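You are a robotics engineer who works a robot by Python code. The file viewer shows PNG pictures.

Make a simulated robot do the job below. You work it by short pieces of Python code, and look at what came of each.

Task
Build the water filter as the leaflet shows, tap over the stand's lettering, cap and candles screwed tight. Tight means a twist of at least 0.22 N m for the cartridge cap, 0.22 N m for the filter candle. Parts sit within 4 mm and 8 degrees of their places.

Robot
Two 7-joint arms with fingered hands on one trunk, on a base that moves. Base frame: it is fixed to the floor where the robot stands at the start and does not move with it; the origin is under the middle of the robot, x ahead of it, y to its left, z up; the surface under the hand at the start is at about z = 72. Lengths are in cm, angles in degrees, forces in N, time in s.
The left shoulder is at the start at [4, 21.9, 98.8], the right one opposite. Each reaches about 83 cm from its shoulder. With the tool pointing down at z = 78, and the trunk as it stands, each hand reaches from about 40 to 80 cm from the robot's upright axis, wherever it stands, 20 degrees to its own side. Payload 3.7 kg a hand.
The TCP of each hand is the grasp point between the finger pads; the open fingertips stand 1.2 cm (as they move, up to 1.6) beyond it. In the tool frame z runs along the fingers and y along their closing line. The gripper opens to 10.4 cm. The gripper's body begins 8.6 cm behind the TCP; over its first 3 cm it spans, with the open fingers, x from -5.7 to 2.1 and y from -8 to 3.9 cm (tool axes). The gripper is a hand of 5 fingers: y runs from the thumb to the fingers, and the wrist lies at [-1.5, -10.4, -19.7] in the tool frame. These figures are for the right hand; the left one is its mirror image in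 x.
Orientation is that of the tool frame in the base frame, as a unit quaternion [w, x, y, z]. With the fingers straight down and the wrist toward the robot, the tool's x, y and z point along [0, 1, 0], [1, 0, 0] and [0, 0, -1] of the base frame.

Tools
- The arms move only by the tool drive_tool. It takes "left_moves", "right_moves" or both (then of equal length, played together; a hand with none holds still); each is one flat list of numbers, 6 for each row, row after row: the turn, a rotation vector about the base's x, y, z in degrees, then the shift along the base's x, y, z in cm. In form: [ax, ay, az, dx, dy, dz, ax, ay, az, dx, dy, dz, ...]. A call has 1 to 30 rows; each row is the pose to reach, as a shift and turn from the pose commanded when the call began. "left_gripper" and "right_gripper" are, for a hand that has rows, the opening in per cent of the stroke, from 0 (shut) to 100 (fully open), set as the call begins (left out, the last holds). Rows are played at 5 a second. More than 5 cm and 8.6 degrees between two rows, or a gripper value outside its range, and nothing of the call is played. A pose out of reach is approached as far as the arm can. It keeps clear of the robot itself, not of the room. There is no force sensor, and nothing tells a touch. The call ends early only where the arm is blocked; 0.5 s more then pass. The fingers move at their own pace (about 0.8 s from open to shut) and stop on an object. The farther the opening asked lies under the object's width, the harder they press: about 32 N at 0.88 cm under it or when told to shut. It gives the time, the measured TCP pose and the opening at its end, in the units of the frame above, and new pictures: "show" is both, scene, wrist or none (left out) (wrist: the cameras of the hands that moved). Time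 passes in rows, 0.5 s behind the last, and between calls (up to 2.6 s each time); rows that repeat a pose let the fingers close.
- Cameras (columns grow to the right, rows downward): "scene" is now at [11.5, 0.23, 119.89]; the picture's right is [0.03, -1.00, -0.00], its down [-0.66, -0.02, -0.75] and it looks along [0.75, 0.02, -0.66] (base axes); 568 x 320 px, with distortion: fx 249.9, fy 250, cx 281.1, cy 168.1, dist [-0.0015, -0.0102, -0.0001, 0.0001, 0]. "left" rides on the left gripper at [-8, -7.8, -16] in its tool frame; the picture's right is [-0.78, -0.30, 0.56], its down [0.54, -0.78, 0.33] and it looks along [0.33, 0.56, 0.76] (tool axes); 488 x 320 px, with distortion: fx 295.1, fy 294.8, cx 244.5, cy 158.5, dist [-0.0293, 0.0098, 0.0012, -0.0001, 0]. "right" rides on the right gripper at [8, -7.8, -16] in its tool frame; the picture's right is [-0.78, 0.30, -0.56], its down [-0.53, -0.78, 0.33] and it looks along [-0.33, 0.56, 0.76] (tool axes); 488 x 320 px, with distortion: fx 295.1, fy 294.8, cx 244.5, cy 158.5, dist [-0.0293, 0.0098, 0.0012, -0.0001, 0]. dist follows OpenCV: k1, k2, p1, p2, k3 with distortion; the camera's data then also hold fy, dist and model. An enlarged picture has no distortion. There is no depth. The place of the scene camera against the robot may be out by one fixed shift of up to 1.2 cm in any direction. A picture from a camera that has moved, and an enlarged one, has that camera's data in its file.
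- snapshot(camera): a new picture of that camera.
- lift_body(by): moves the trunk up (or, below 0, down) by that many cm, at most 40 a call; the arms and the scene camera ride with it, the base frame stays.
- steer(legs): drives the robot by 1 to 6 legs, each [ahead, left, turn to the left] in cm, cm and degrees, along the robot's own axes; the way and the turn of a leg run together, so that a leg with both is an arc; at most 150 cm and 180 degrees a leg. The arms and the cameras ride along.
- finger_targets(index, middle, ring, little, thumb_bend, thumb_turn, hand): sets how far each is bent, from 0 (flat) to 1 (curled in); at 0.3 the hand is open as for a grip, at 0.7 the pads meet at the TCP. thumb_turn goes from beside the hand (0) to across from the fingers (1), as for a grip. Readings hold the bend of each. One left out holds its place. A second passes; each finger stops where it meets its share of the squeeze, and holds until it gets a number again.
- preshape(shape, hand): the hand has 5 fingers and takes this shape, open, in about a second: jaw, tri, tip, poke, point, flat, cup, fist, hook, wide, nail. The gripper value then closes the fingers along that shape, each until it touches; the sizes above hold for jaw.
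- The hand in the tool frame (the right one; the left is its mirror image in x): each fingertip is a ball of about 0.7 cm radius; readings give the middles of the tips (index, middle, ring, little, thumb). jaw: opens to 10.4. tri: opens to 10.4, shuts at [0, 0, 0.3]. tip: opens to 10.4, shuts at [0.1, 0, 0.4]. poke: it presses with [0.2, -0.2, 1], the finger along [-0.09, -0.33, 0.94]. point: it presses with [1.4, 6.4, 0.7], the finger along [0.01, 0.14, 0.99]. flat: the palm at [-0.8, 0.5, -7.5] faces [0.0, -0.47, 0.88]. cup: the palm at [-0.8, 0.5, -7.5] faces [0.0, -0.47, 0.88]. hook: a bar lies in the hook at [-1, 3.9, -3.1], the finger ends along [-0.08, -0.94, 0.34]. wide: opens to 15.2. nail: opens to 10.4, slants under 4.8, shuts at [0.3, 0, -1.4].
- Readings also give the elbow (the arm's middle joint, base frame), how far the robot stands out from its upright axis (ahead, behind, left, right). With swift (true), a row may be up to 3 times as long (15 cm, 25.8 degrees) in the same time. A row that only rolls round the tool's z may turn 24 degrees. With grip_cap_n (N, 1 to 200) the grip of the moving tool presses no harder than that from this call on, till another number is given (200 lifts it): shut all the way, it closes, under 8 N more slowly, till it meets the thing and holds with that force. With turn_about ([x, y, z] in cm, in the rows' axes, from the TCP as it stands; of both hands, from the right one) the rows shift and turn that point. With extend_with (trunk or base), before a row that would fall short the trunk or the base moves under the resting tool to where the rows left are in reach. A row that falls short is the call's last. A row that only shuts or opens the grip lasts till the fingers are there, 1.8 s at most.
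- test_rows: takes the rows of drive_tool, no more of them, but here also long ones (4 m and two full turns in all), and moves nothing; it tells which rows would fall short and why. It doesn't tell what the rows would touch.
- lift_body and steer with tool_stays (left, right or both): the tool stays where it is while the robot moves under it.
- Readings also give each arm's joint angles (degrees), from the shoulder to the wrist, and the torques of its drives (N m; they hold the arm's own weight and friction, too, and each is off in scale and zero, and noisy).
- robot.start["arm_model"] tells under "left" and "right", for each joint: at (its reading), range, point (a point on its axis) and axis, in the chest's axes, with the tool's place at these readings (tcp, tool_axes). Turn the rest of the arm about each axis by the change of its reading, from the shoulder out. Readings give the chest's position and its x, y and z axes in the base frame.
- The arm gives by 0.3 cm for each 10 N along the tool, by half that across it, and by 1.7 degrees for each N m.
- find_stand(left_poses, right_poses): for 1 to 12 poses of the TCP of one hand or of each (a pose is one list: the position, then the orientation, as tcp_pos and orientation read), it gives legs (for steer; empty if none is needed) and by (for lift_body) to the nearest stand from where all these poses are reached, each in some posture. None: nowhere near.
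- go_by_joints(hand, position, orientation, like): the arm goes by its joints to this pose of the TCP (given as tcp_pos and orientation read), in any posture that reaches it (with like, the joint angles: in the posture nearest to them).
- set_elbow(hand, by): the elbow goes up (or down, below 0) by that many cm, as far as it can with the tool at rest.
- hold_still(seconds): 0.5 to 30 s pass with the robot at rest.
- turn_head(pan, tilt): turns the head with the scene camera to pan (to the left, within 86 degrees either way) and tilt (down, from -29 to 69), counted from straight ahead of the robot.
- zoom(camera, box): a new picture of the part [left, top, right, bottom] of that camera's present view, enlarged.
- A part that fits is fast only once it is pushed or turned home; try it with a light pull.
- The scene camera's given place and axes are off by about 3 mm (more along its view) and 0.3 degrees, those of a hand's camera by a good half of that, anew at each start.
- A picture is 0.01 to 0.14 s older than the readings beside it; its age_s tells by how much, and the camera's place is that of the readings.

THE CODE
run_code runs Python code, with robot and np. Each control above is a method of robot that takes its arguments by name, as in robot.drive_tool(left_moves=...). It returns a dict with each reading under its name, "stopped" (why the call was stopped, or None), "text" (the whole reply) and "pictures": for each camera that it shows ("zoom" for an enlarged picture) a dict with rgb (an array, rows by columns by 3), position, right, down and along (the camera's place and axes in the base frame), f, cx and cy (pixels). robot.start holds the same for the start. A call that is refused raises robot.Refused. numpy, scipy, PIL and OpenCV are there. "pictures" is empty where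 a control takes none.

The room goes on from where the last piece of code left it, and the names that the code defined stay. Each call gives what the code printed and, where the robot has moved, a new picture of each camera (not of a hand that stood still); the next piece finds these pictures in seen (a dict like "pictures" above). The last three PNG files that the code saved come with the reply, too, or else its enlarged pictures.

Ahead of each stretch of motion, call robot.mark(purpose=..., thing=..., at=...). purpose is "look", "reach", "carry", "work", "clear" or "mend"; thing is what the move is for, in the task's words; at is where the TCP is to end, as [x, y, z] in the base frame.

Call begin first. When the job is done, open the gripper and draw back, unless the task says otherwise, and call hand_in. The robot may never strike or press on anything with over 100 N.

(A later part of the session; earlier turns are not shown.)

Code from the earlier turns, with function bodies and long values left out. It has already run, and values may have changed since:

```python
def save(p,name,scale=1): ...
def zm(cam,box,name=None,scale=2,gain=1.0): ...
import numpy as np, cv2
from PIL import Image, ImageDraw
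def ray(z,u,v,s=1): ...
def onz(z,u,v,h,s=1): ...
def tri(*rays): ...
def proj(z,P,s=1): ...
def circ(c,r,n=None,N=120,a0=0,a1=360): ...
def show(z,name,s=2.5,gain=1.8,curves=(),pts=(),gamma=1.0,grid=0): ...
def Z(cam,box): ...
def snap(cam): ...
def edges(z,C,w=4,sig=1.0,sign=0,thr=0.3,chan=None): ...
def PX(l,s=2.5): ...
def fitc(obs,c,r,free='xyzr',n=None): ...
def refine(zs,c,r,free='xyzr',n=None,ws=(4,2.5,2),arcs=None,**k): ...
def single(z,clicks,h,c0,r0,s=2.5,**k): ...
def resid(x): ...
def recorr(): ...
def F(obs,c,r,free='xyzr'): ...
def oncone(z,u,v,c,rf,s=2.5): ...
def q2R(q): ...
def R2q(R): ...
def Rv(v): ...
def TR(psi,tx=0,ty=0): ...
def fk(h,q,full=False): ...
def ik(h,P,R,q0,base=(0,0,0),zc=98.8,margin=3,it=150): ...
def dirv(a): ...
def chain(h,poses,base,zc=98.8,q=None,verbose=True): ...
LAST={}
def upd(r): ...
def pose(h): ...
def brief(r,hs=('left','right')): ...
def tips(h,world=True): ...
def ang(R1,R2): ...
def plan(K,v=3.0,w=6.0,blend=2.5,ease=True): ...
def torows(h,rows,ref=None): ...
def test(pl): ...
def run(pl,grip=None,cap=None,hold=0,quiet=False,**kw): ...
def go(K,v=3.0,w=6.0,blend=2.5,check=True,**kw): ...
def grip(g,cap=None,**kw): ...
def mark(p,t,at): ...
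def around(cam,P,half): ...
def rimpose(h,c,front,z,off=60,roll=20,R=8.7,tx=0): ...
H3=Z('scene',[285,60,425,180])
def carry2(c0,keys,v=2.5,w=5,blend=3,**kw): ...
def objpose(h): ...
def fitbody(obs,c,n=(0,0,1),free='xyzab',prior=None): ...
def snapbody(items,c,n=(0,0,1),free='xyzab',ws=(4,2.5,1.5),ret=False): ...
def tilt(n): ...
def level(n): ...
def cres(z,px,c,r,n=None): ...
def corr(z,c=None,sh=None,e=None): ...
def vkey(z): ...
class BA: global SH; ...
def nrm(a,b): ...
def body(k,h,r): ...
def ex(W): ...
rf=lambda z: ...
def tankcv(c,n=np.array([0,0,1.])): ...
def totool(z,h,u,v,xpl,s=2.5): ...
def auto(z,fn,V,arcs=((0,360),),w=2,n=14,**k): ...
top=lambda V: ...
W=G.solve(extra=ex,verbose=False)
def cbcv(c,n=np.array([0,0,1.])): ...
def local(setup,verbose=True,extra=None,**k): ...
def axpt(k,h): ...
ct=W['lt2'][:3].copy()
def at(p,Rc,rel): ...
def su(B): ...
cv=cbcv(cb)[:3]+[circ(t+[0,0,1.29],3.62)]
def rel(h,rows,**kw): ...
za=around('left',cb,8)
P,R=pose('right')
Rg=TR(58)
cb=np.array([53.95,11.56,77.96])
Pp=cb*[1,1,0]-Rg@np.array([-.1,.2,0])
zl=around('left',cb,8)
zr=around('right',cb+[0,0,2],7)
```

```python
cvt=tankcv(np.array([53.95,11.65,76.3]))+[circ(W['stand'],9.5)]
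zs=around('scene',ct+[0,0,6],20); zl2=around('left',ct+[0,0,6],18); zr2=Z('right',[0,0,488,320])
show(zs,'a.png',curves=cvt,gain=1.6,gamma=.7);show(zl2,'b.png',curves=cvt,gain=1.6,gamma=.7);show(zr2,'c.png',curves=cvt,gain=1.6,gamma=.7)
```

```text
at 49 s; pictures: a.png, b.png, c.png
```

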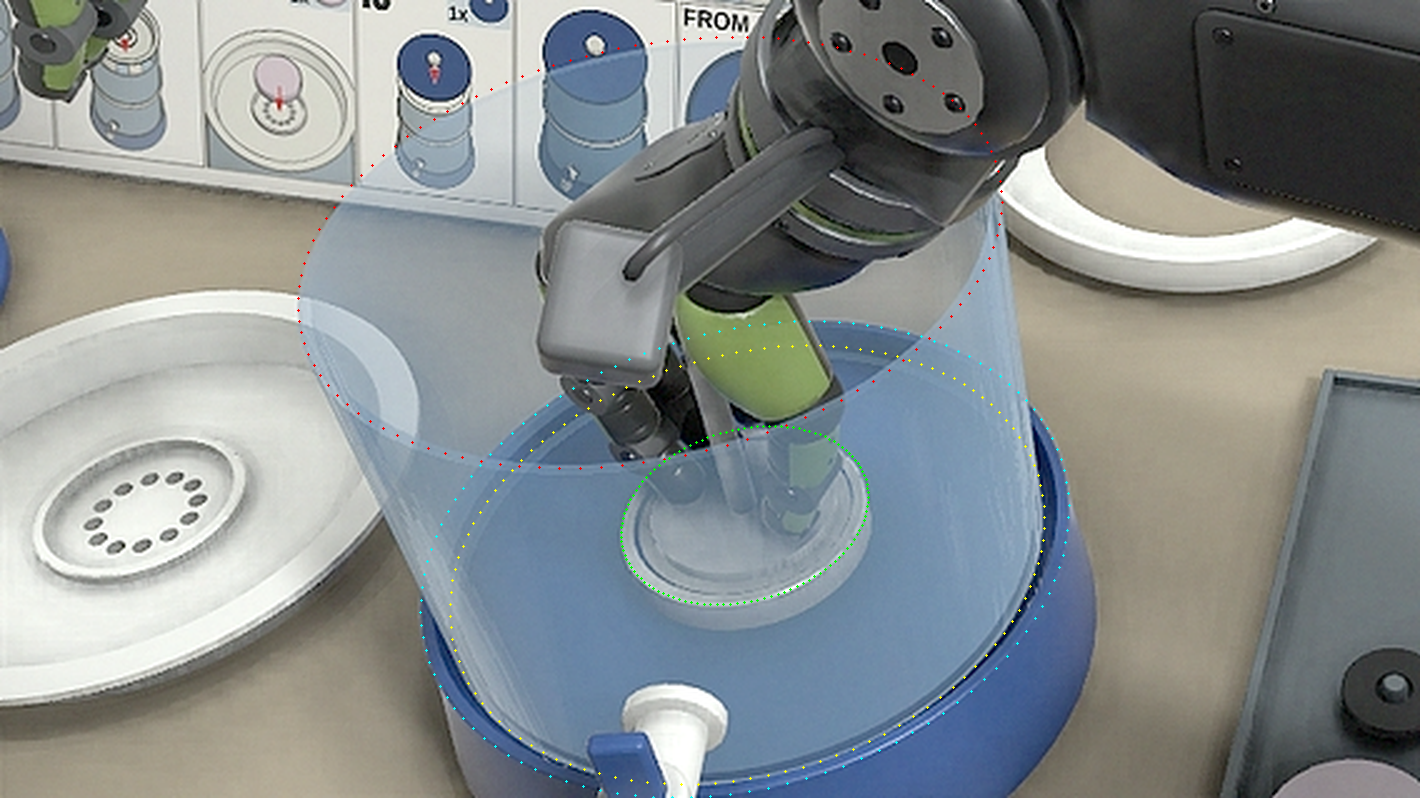

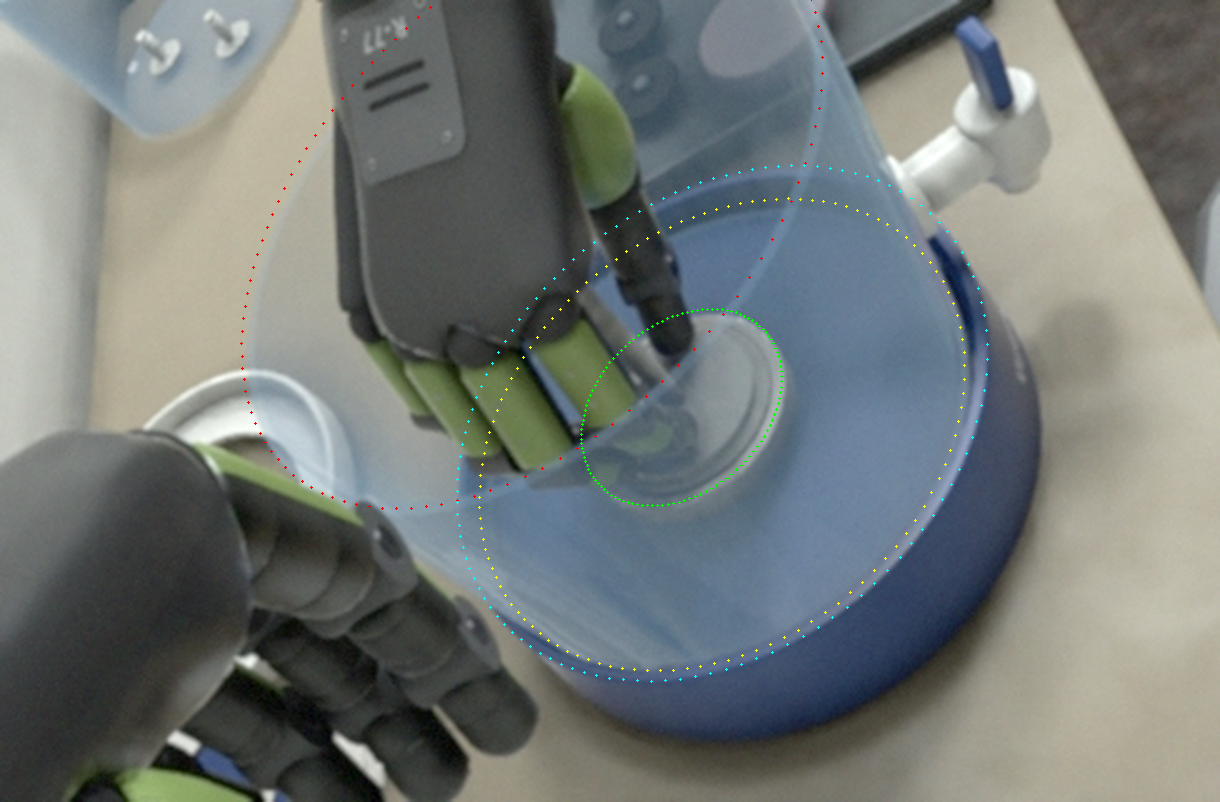

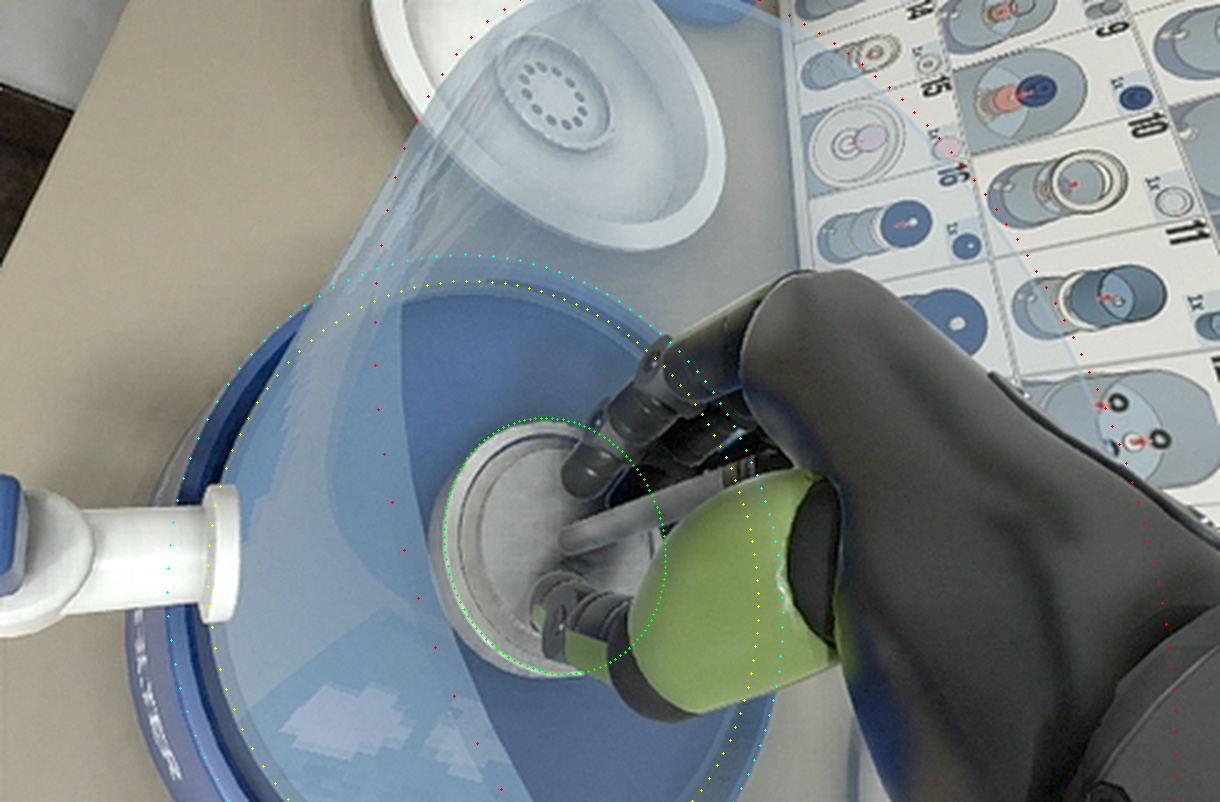

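```python
mark('work','cartridge base',pose('right')[0])
rel('right',[(0,0,-.3),(0,0,-.6),(0,0,-.9)])
za=around('right',cb+[0,0,2],7)
rel('right',[(0,0,.8),(0,0,1.6),(0,0,2.3),(0,0,2.6)])
grip({'right':0},cap=5); print(LAST['right_fingertips'])
zb=around('left',cb,8)
rel('right',[(0,0,.2),(0,0,.4),(0,0,.5)])
zl=around('left',cb,8);zr=around('right',cb+[0,0,2],7)
show(za,'a.png',curves=cv,gain=1.6,gamma=.8);show(zl,'b.png',curves=cv,gain=1.6,gamma=.8);show(zr,'c.png',curves=cv,gain=1.6,gamma=.8)
```

```text
t 50.3 stopped None base [3.86, -0.94, -13.9] chest [3.81, -0.89, 98.71]
  right [53.58 11.25 79.03] z [ 0. -0. -1.] psi 58.0 w 2.12 bend [0.68, 0.65, 0.62, 0.62, 0.61, 1.0] q [90.4, -9.8, -90.7, 67.0, 86.9, -52.7, 6.1]
  tq [2.94, -3.15, -4.14, -0.18, -0.3, -0.34, -0.27] tips [[0.64, 1.29, 0.17], [-1.12, 1.38, 0.29], [-2.68, 1.84, 0.01], [-4.22, 2.01, -1.21], [-0.07, -1.53, 0.15]]
t 51.4 stopped None base [3.87, -0.93, -13.9] chest [4.06, -0.67, 98.74]
  right [53.64 11.26 79.76] z [ 0. -0. -1.] psi 58.1 w 1.95 bend [0.62, 0.63, 0.62, 0.62, 0.63, 1.0] q [92.1, -9.3, -91.1, 68.0, 88.2, -52.5, 6.6]
  tq [15.74, -0.24, 6.81, -0.16, 0.04, 0.76, 0.01] tips [[0.6, 1.7, 0.37], [-1.13, 1.68, 0.37], [-2.68, 1.84, 0.01], [-4.22, 2.01, -1.21], [0.01, -1.64, 0.33]]
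t 52.7 stopped None base [3.87, -0.94, -13.9] chest [4.06, -0.66, 98.74]
  right [53.62 11.3  79.76] z [ 0. -0. -1.] psi 58.1 w 0.02 bend [0.68, 0.7, 0.71, 0.71, 0.7, 1.0] q [92.1, -9.4, -91.1, 68.0, 88.2, -52.4, 6.6]
[[0.56, 0.7, 0.55], [-1.11, 0.56, 0.3], [-2.71, 0.22, 0.08], [-4.25, 0.27, -1.19], [-0.02, -0.88, 0.33]]
t 53.6 stopped None base [3.87, -0.94, -13.9] chest [4.07, -0.66, 98.74]
  right [53.93 11.37 80.22] z [ 0. -0. -1.] psi 58.1 w 0.02 bend [0.7, 0.7, 0.72, 0.72, 0.7, 1.0] q [92.4, -9.5, -90.6, 67.6, 88.5, -53.0, 6.3]
  tq [16.0, 0.71, 6.84, -0.04, -0.08, 0.78, 0.0] tips [[0.67, 0.52, 0.43], [-1.03, 0.63, 0.37], [-2.68, 0.04, 0.1], [-4.15, 0.18, -1.23], [0.01, -0.86, 0.3]]
at 54 s; pictures: scene, right, a.png, b.png, c.png
```

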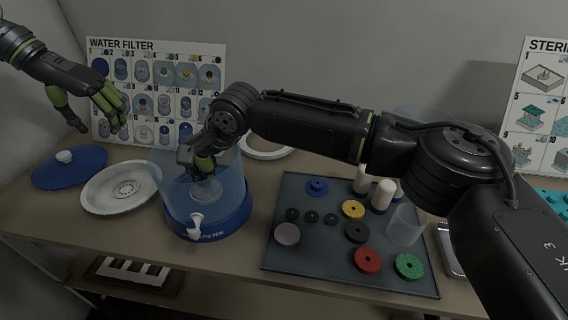

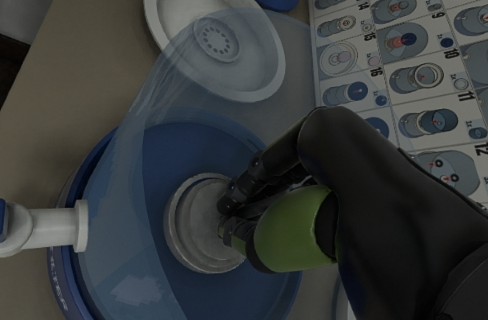

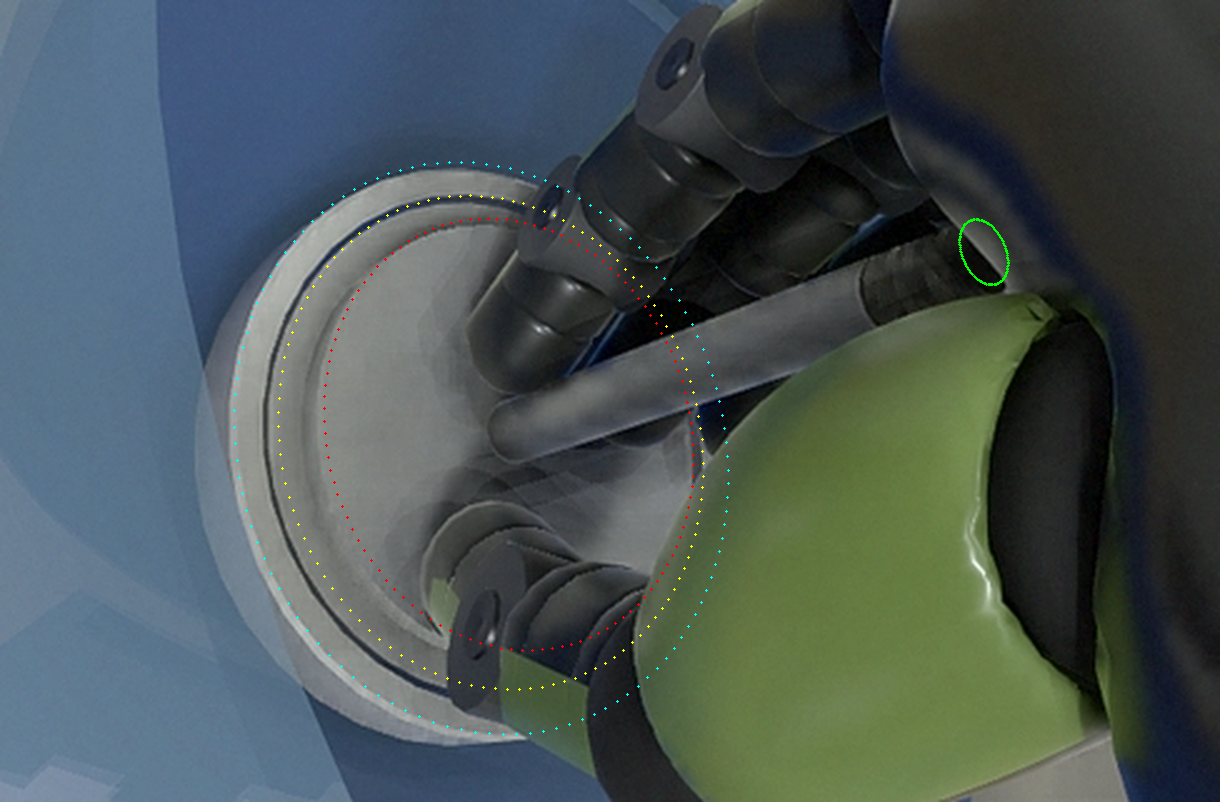

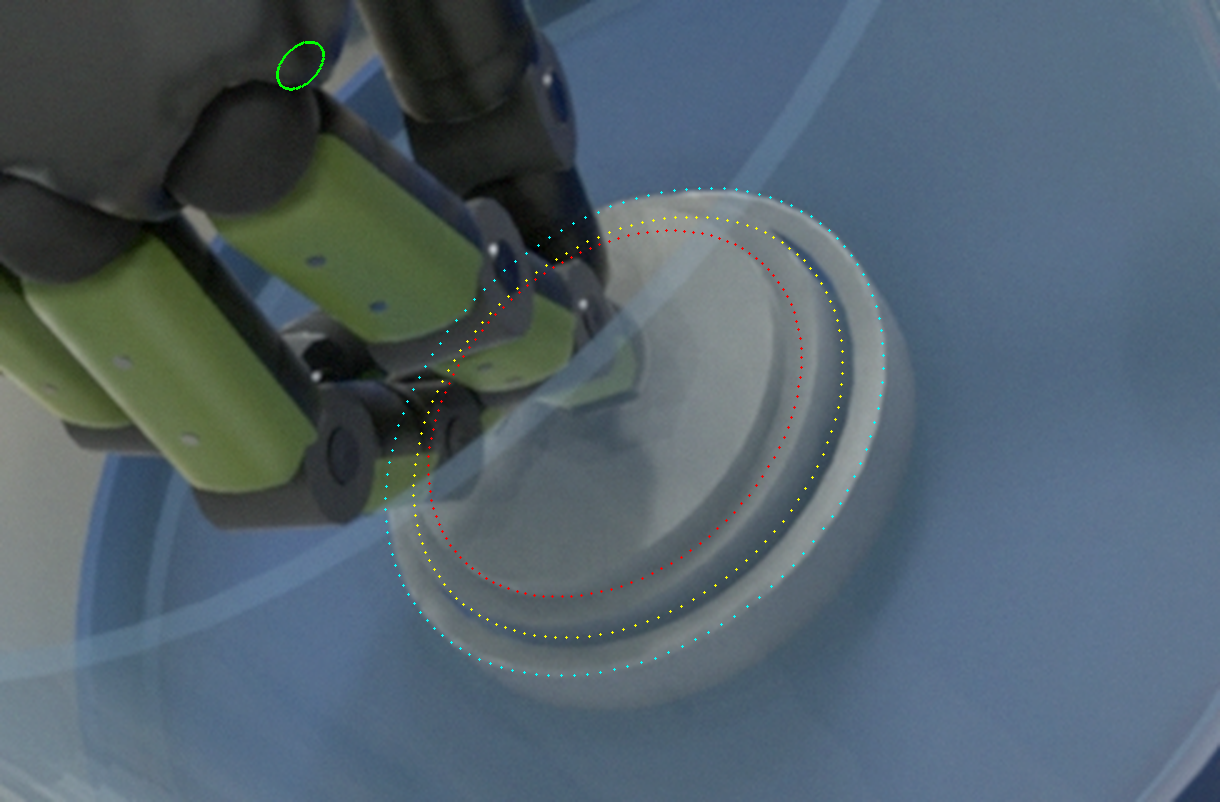

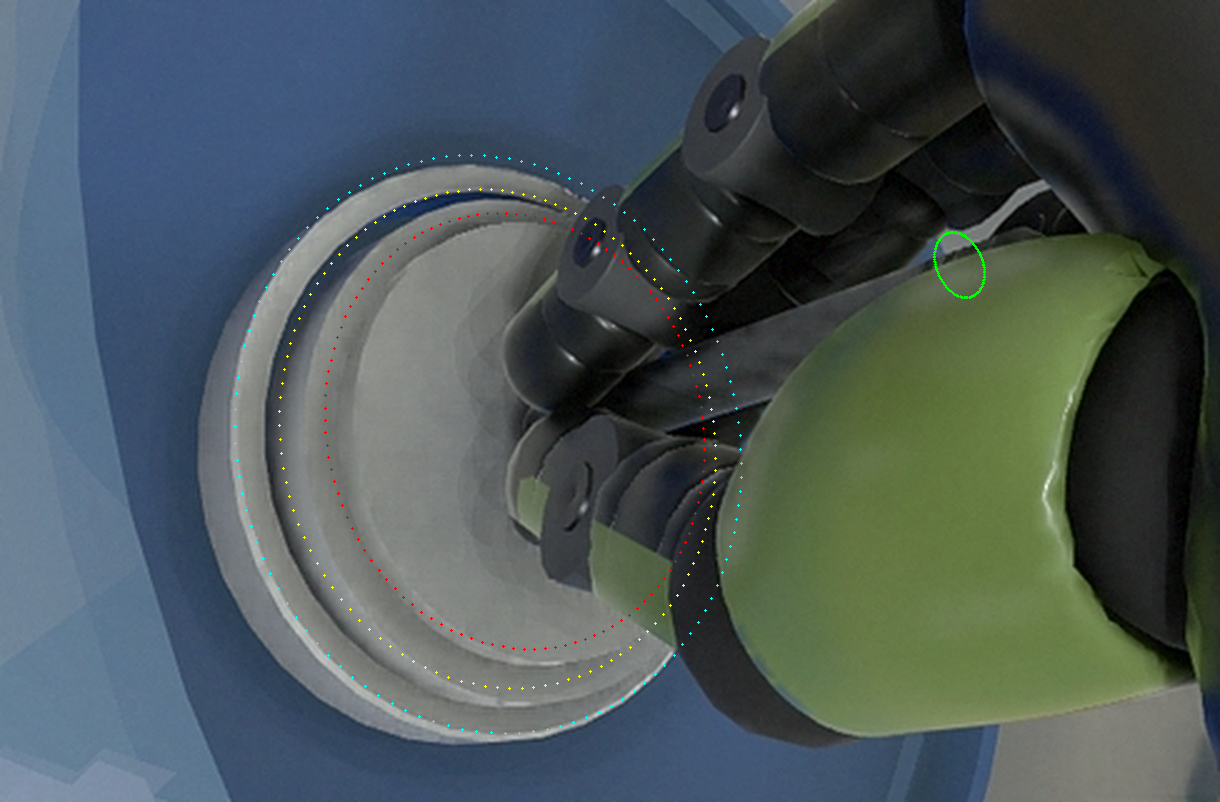

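```python
mark('carry','cartridge base',pose('right')[0]+[0,0,-.55])
rel('right',[(-.08,.08,-.3),(-.15,.15,-.6)])
mark('clear','cartridge base',pose('right')[0])
grip({'right':45},cap=200)
lib8=r'''
def handmodel(w,h='right',fw=None,palm=True):
    """spheres (x,y,z,r) of the hand in the tool frame at opening w; fw: openings of the four fingers"""
    S=[]
    def seg(a,b,r0,r1,n=4):
        for t in np.linspace(0,1,n):S.append(list(np.array(a)*(1-t)+np.array(b)*t)+[r0*(1-t)+r1*t])
    fw=[w]*4 if fw is None else fw
    for (xm,ym,zm,xt,zt,dy,zp),wi in zip([(1.0,2.2,-7.7,.62,.4,-.7,-3.7),(-1.2,2.2,-7.7,-1.1,.4,0,-4.0),(-3.0,1.7,-8.0,-2.7,0,-.2,-4.2),(-4.7,.9,-8.8,-4.25,-1.25,-.8,-5.0)],fw):
        yt=.75+wi/2;yp=3.4+(yt-.7)*.6+dy;xp=(xm+xt)/2
        pip=(xp,yp,zp);dip=(xt,yt+1.0,zt-1.3)
        seg((xm,ym,zm),pip,1.0,.9);seg(pip,dip,.9,.85,3);seg(dip,(xt,yt,zt),.85,.78,2)
    yt=-(.75+w/2)
    mcp=(0,-2.9+.29*(yt+.8),-4.8);ip=(0,.85*yt-.75,-1.9)
    seg((0,-2.9,-9),(0,-2.3+.12*yt,-7),1.6,1.7,3);seg((0,-2.3+.12*yt,-7),mcp,1.7,1.25,3);seg(mcp,ip,1.15,1.05,3);seg(ip,(0,yt,.3),1.0,.88,3)
    if palm:
        for x,zo in((.5,0),(-1.8,0),(-4.1,-.6)):
            seg((x,2.0+zo,-8.8+zo),(x*.8-.3,-3.0,-11.6),1.6,2.1,5)
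        a=np.array([0,.6035,.797]);b=np.array([0,.797,-.6035]);wr=np.array([-1.5,-10.4,-19.7])
        for L,r in((7.3,2.6),(5.5,2.8)):
            for t in np.radians(np.arange(0,360,30)):S.append(list(wr+L*a+r*(np.cos(t)*b+np.sin(t)*np.array([1.,0,0])))+[1.0])
        S.append(list(wr)+[5.0]);S.append([8.4,-8.5,-17,2.6])
    S=np.array(S)
    if h=='left':S[:,0]*=-1
    return S
def clear_cyl(S,P,R,c,r,ztop,zbot=0):
    X=P+S[:,:3]@R.T;dr=np.linalg.norm(X[:,:2]-c[:2],axis=1)-r;dz=np.maximum(X[:,2]-ztop,zbot-X[:,2])
    d=np.where((dr>0)&(dz>0),np.hypot(dr,dz),np.maximum(dr,dz));return float((d-S[:,3]).min())
def clear_wall(S,P,R,c,ztop,ri=8.5,ro=8.8,ret=False):
    X=P+S[:,:3]@R.T;rho=np.linalg.norm(X[:,:2]-c[:2],axis=1);dr=np.maximum(ri-rho,rho-ro);dz=X[:,2]-ztop
    d=np.where((dr>0)&(dz>0),np.hypot(dr,dz),np.maximum(dr,dz))-S[:,3]
    return (float(d.min()),S[d.argmin()]) if ret else float(d.min())
def showhand(z,name,h,S,P=None,R=None,**k):
    if P is None:P,R=pose(h)
    im=show(z,None,**k);d=ImageDraw.Draw(im);X=P+S[:,:3]@R.T;q=proj(z,X,2.5)
    for x,p,s in zip(X,q,S):
        rr=s[3]*z['f']*2.5/((x-z['position'])@z['along'])
        if rr>0:d.ellipse([p[0]-rr,p[1]-rr,p[0]+rr,p[1]+rr],outline='red')
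    im.save(name)
'''
open('lib8.py','w').write(lib8); exec(lib8)
OB={'grn':(W['grn'],2.6,74.1),'red':(W['red'],2.6,74.1),'blk':(W['blk'],2.6,74.1),'yel':(W['yel'],2.6,74.1),'slv':(np.array([42.77,-30.53,0]),3.08,79.7),
'k1':(np.array([54.9,-24.9,0]),2.05,81.5),'k2':(np.array([49.75,-27.75,0]),2.05,81.5),'k3':(np.array([53.05,-32.6,0]),2.05,81.5),'w1':(W['w1'],1.6,74.0),'w2':(W['w2'],1.6,74.0),'w3':(W['w3'],1.6,74.0),'cap':(W['cap'],3.1,74.6),'pad':(np.array([44.0,-5.9,0]),2.75,73.7)}
def scan(name,gone,w,z,psis=range(-30,151,10),off=(-.25,0,0)):
    Sm=np.vstack([handmodel(w),handmodel(w-2.2,fw=[w-2.2,w-2.2,3,0],palm=False)]);out=[]
    for psi in psis:
        R=TR(psi);P=OB[name][0]*[1,1,0]-R@np.array(off)+[0,0,z]
        c={k:clear_cyl(Sm,P,R,*v) for k,v in OB.items() if k!=name and k not in gone};k=min(c,key=c.get);out.append('%d:%.1f%s'%(psi,c[k],k))
    print(name,' '.join(out))
scan('grn',[],7,74);scan('yel',['grn'],7,74);scan('blk',['grn','yel'],7,74);scan('red',['grn','yel','blk'],7,74);scan('slv',['grn','yel','blk','red'],8,78.5)
Sm=handmodel(LAST['right_gripper_width'])
showhand(around('left',ct+[0,0,9],16),'a.png','right',Sm,gain=1.6,gamma=.7);showhand(around('scene',ct+[0,0,11],18),'b.png','right',Sm,gain=1.6,gamma=.7)
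showhand(corr(H3),'c.png','right',handmodel(4.95),np.array(H3['st']['right_tcp_pos']),q2R(H3['st']['right_orientation']),gain=1.6,gamma=.7)
```

```text
t 54.3 stopped None base [3.87, -0.94, -13.9] chest [4.07, -0.67, 98.74]
  right [53.59 11.44 79.83] z [ 0. -0. -1.] psi 58.1 w 0.02 bend [0.7, 0.7, 0.72, 0.72, 0.7, 1.0] q [92.0, -9.5, -91.0, 68.0, 87.9, -52.5, 6.8]
  tq [15.1, 0.37, 6.36, 0.17, -0.02, 0.77, 0.03] tips [[0.62, 0.41, 0.37], [-1.11, 0.65, 0.33], [-2.68, 0.04, 0.1], [-4.15, 0.18, -1.23], [0.01, -0.86, 0.3]]
t 55.5 stopped None base [3.87, -0.94, -13.9] chest [4.07, -0.67, 98.74]
  right [53.63 11.67 79.7 ] z [ 0. -0. -1.] psi 58.1 w 4.58 bend [0.52, 0.52, 0.52, 0.52, 0.53, 1.0] q [91.9, -9.7, -91.0, 67.8, 87.9, -52.5, 6.8]
grn -30:-1.3slv -20:-1.3slv -10:-1.7slv 0:-1.7slv 10:-2.0slv 20:-2.6slv 30:-2.4slv 40:-1.6slv 50:-1.0slv 60:-0.5slv 70:-0.0red 80:-0.0red 90:-0.1red 100:-0.5red 110:-0.6red 120:-0.2red 130:0.4red 140:0.4slv 150:-0.2slv
yel -30:-2.2k2 -20:-1.9k1 -10:-2.0k1 0:-2.1k1 10:-2.7k1 20:-2.0k1 30:-1.5k1 40:-1.0k1 50:-0.8k1 60:-0.3k1 70:0.1k2 80:-0.6k2 90:-1.1k2 100:-1.3k2 110:-1.0k2 120:-0.8w3 130:-0.8w3 140:-1.0blk 150:-1.3blk
blk -30:0.2red -20:-0.4red -10:-1.0red 0:-1.3red 10:-1.3red 20:-0.9red 30:-0.5w3 40:-0.8w3 50:-0.6w3 60:-0.7w3 70:-0.8w3 80:-0.8w3 90:-0.8w3 100:-0.5w3 110:0.3w3 120:0.6w3 130:0.5w3 140:-0.0red 150:-0.7red
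red -30:0.8slv -20:0.7slv -10:1.0slv 0:1.5slv 10:2.2slv 20:2.7slv 30:3.2slv 40:3.2w3 50:3.0w3 60:3.0w3 70:3.0w3 80:3.3w3 90:3.8w3 100:3.3slv 110:2.9slv 120:2.7slv 130:2.7slv 140:3.0slv 150:3.4slv
slv -30:2.0k3 -20:1.1k2 -10:0.2k2 0:-0.6k2 10:-1.2k2 20:-1.0k2 30:-1.3k2 40:-1.5k2 50:-1.5k2 60:-1.5k2 70:-1.2k2 80:-0.3k2 90:0.3k2 100:0.5k2 110:0.7k2 120:1.1k2 130:1.6k2 140:2.2k2 150:2.9k2
at 55 s; pictures: scene, right, a.png, b.png, c.png
```

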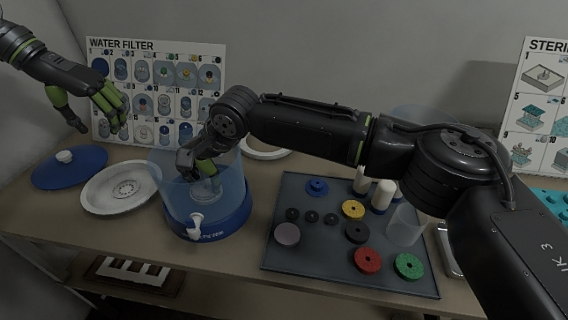

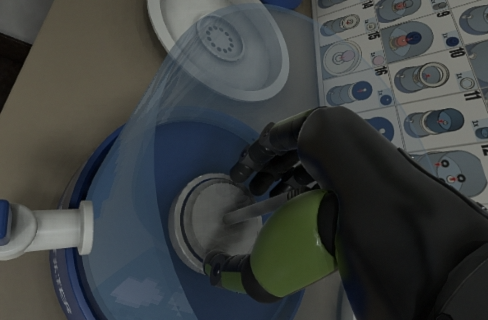

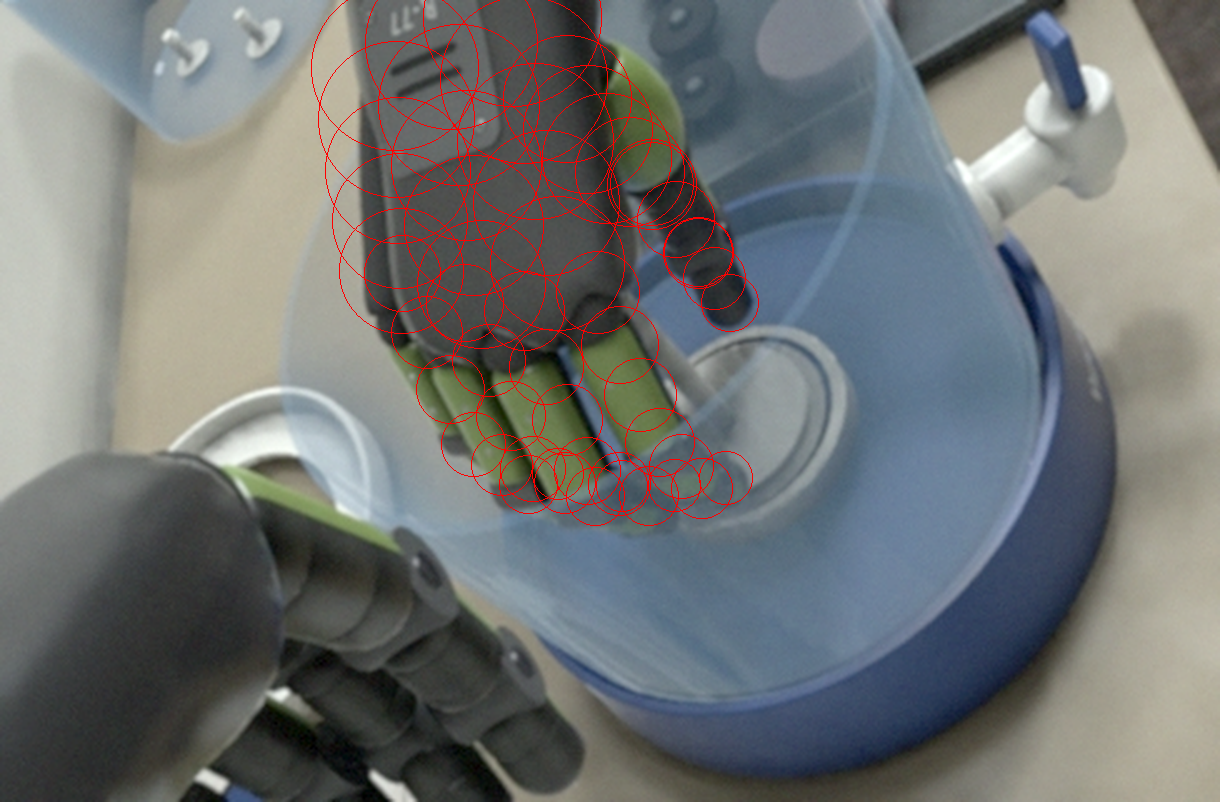

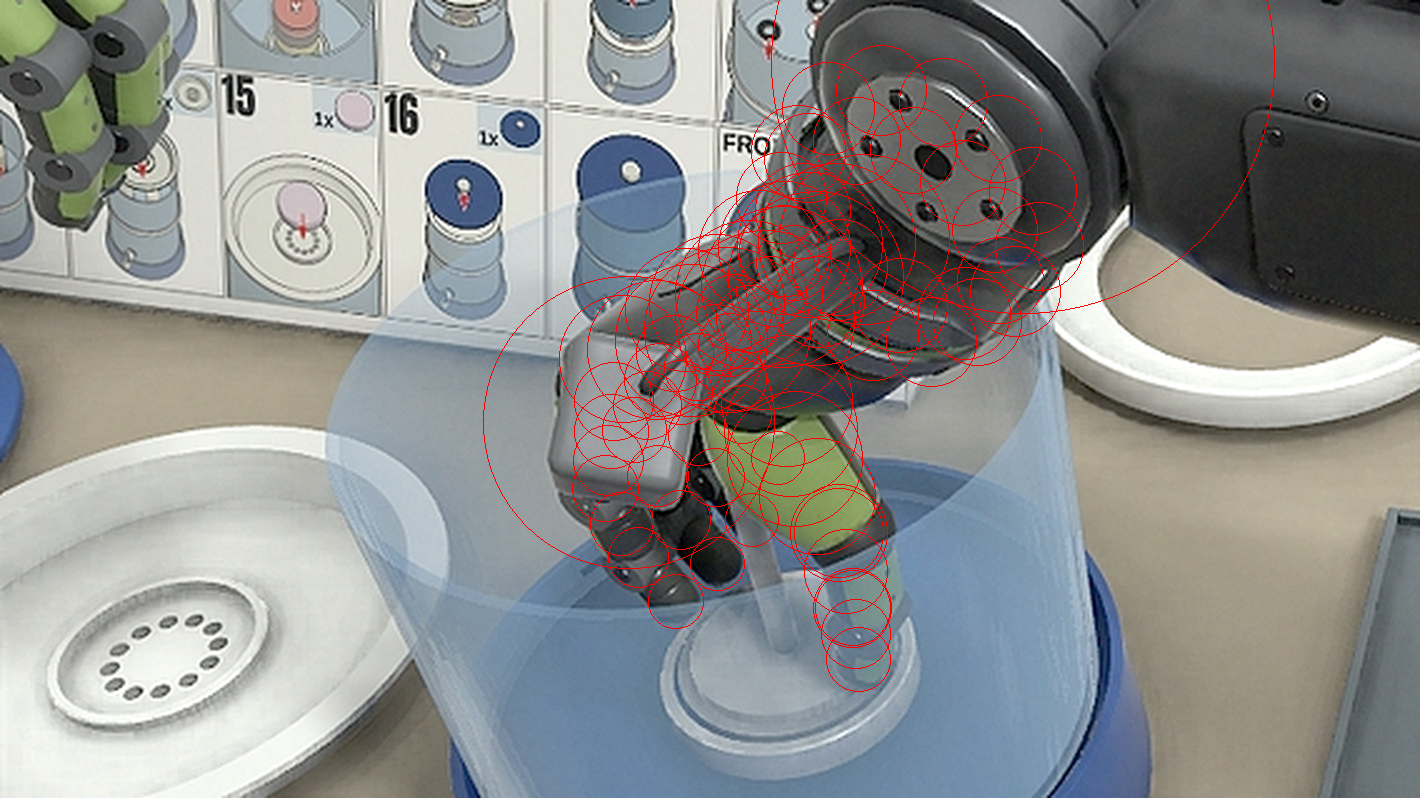

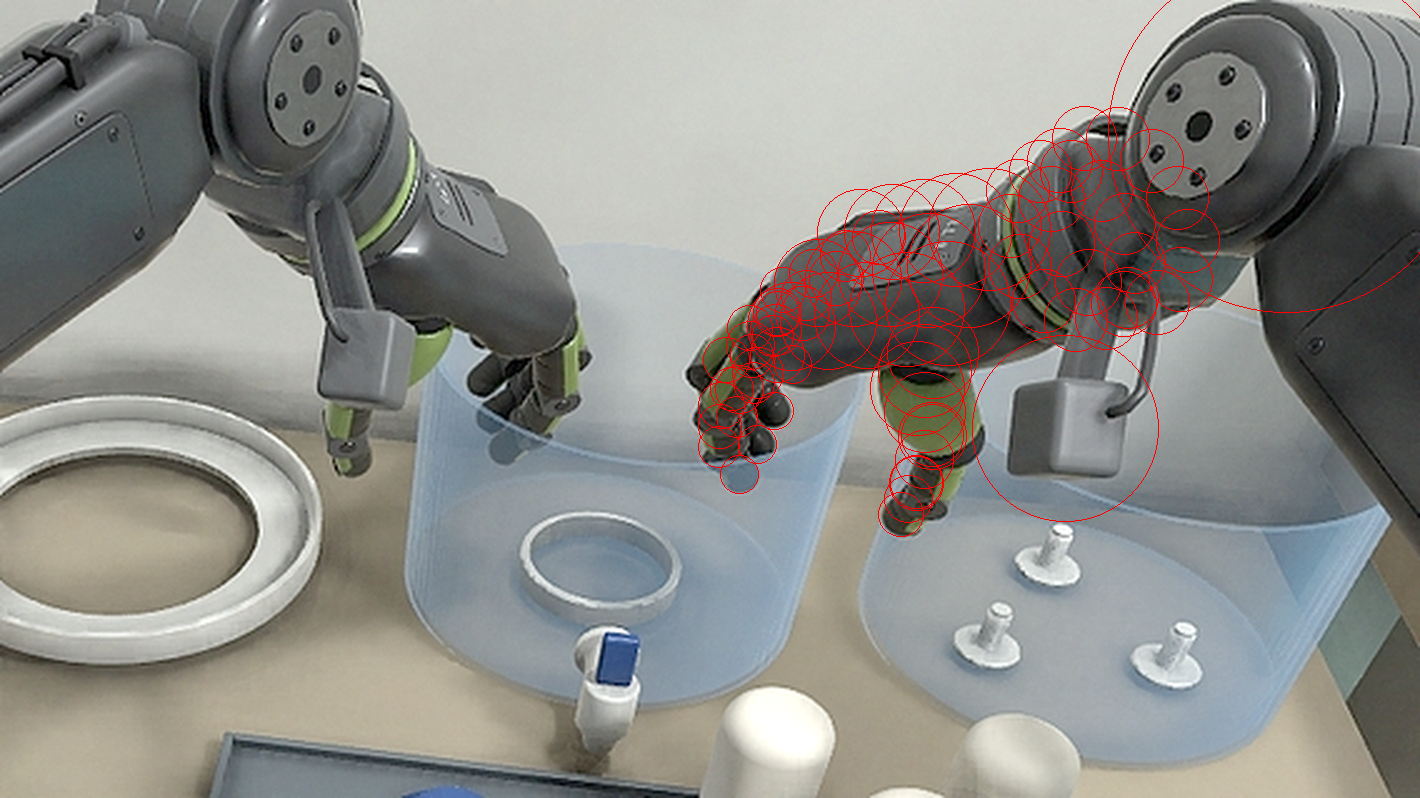

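```python
src=open('lib8.py').read().replace("(-1.2,2.2,-7.7,-1.1,.4,0,-4.0)","(-1.2,2.2,-7.7,-1.1,.4,.35,-4.0)").replace("mcp=(0,-2.9+.29*(yt+.8),-4.8);ip=(0,.85*yt-.75,-1.9)","mcp=(0,-3.2+.27*(yt+.8),-4.8);ip=(0,.8*yt-1.15,-1.9)").replace("(-4.1,-.6)","(-3.8,-.6)").replace("S.append([8.4,-8.5,-17,2.6])","S.append([8.4,-8.5,-17,2.2])")
open('lib8.py','w').write(src);exec(src)
def search(name,gone,w,z,psis,tys=(0,-6,-12),oxs=(-.25,.1),oys=(-.2,0,.2),closed=None,top=4):
    out=[]
    for oy in oys:
        Sm=np.vstack([handmodel(w),handmodel(closed or 5.0,fw=[5,5,3,1.5],palm=False)])
        for ty in tys:
            for ox in oxs:
                for psi in psis:
                    R=TR(psi,0,ty);P=OB[name][0]*[1,1,0]+[0,0,z]-R@np.array([ox,oy,.37])
                    c={k:clear_cyl(Sm,P,R,*v) for k,v in OB.items() if k!=name and k not in gone};k=sorted(c,key=c.get)
                    out.append((round(c[k[0]],2),k[0],round(c[k[1]],2),k[1],psi,ty,ox,oy))
    for ty in tys: print(name,sorted([o for o in out if o[5]==ty],reverse=True)[:2])
for k in('k1','k2','k3'): OB[k]=(OB[k][0],1.95,81.2)
search('grn',[],6.3,73.65,range(50,141,5));search('yel',['grn'],6.3,73.65,range(20,141,5));search('blk',['grn','yel'],6.3,73.65,range(0,141,5));search('red',['grn','yel','blk'],6.6,73.65,range(50,80,5))
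```

```text
grn [(0.45, 'red', 0.51, 'slv', 140, 0, -0.25, -0.2), (0.39, 'slv', 0.39, 'red', 135, 0, 0.1, 0)]
grn [(0.81, 'red', 1.05, 'slv', 135, -6, -0.25, -0.2), (0.81, 'red', 0.94, 'slv', 135, -6, -0.25, 0)]
grn [(0.94, 'red', 1.01, 'slv', 135, -12, -0.25, 0.2), (0.93, 'red', 1.24, 'slv', 135, -12, -0.25, -0.2)]
yel [(0.42, 'k1', 0.53, 'k2', 65, 0, -0.25, -0.2), (0.29, 'k1', 0.46, 'k2', 65, 0, -0.25, 0)]
yel [(0.87, 'k2', 0.9, 'k1', 65, -6, -0.25, -0.2), (0.77, 'k1', 0.81, 'k2', 65, -6, -0.25, 0)]
yel [(0.9, 'w3', 0.97, 'k2', 65, -12, -0.25, -0.2), (0.88, 'w3', 0.89, 'k2', 65, -12, -0.25, 0)]
blk [(0.51, 'w3', 0.68, 'red', 130, 0, -0.25, -0.2), (0.5, 'w3', 1.31, 'red', 120, 0, -0.25, 0.2)]
blk [(0.92, 'w3', 1.03, 'red', 125, -6, -0.25, -0.2), (0.91, 'w3', 1.01, 'red', 125, -6, -0.25, 0)]
blk [(0.89, 'red', 1.07, 'w3', 125, -12, -0.25, -0.2), (0.86, 'red', 1.04, 'w3', 125, -12, -0.25, 0)]
red [(3.38, 'w3', 4.64, 'slv', 55, 0, -0.25, 0.2), (3.38, 'w3', 4.31, 'slv', 50, 0, -0.25, 0.2)]
red [(3.65, 'w3', 5.15, 'slv', 60, -6, -0.25, 0.2), (3.63, 'w3', 5.48, 'slv', 65, -6, -0.25, 0.2)]
red [(3.95, 'w3', 5.08, 'slv', 75, -12, -0.25, 0.2), (3.91, 'w3', 5.62, 'slv', 65, -12, -0.25, 0.2)]
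at 55 s; pictures: none, as the robot has not moved
```

```python
search('grn',[],6.3,73.65,range(65,91,3),tys=(-6,-8),oys=(0,.15))
def gpose(c,z,psi,ty=0,off=(-.25,0,.37),tx=0):
    R=TR(psi,tx,ty);return np.array([c[0],c[1],z])-R@np.array(off),R
Pg,Rg=gpose(W['grn'],73.68,76,-7,(-.25,.1,.37))
P,R=pose('right')
K={'right':[(P+[0,0,12.5],R),(np.array([48,2,92.5]),TR(62,0,-2)),(Pg+[1,4,12],Rg),(Pg+[0,0,8.5],Rg),(Pg+[0,0,3.2],Rg)]}
mark('reach','green disc',Pg)
r=go(K,v=[2.6,3,3.4,2.5,2],grip={'right':61})
def disccv(c,n=np.array([0,0,1.])): return [circ(c,2.6,n),circ(c,.5,n,N=30)]
zr=around('right',W['grn']+[0,0,1],8); show(zr,'a.png',curves=disccv(W['grn'])+disccv(W['red'])+[circ([42.77,-30.53,79.6],3.05)],gain=1.6,gamma=.8)
zs=around('scene',cb+[0,0,3.5],9); zl=around('left',cb+[0,0,3.5],9)
cv=cbcv(cb)[:3]+[circ(np.array([53.95,11.65,76.28+1.29]),3.62)]
show(zs,'b.png',curves=cv,gain=1.6,gamma=.8);show(zl,'c.png',curves=cv,gain=1.6,gamma=.8)
```

```text
grn [(0.14, 'red', 0.56, 'slv', 83, -6, 0.1, 0.15), (0.12, 'red', 0.95, 'slv', 89, -6, 0.1, 0.15)]
grn [(0.17, 'red', 0.63, 'slv', 83, -8, 0.1, 0.15), (0.16, 'red', 1.0, 'slv', 89, -8, 0.1, 0.15)]
t 60.7 stopped None base [3.87, -0.94, -13.9] chest [4.07, -0.81, 98.86]
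  right [ 34.81 -28.63  77.15] z [ 0.12 -0.03 -0.99] psi 76.2 w 6.38 bend [0.46, 0.46, 0.46, 0.46, 0.45, 1.0] q [77.7, 71.4, -79.7, 122.7, 106.9, -59.1, -47.4]
at 61 s; pictures: scene, right, a.png, b.png, c.png
```

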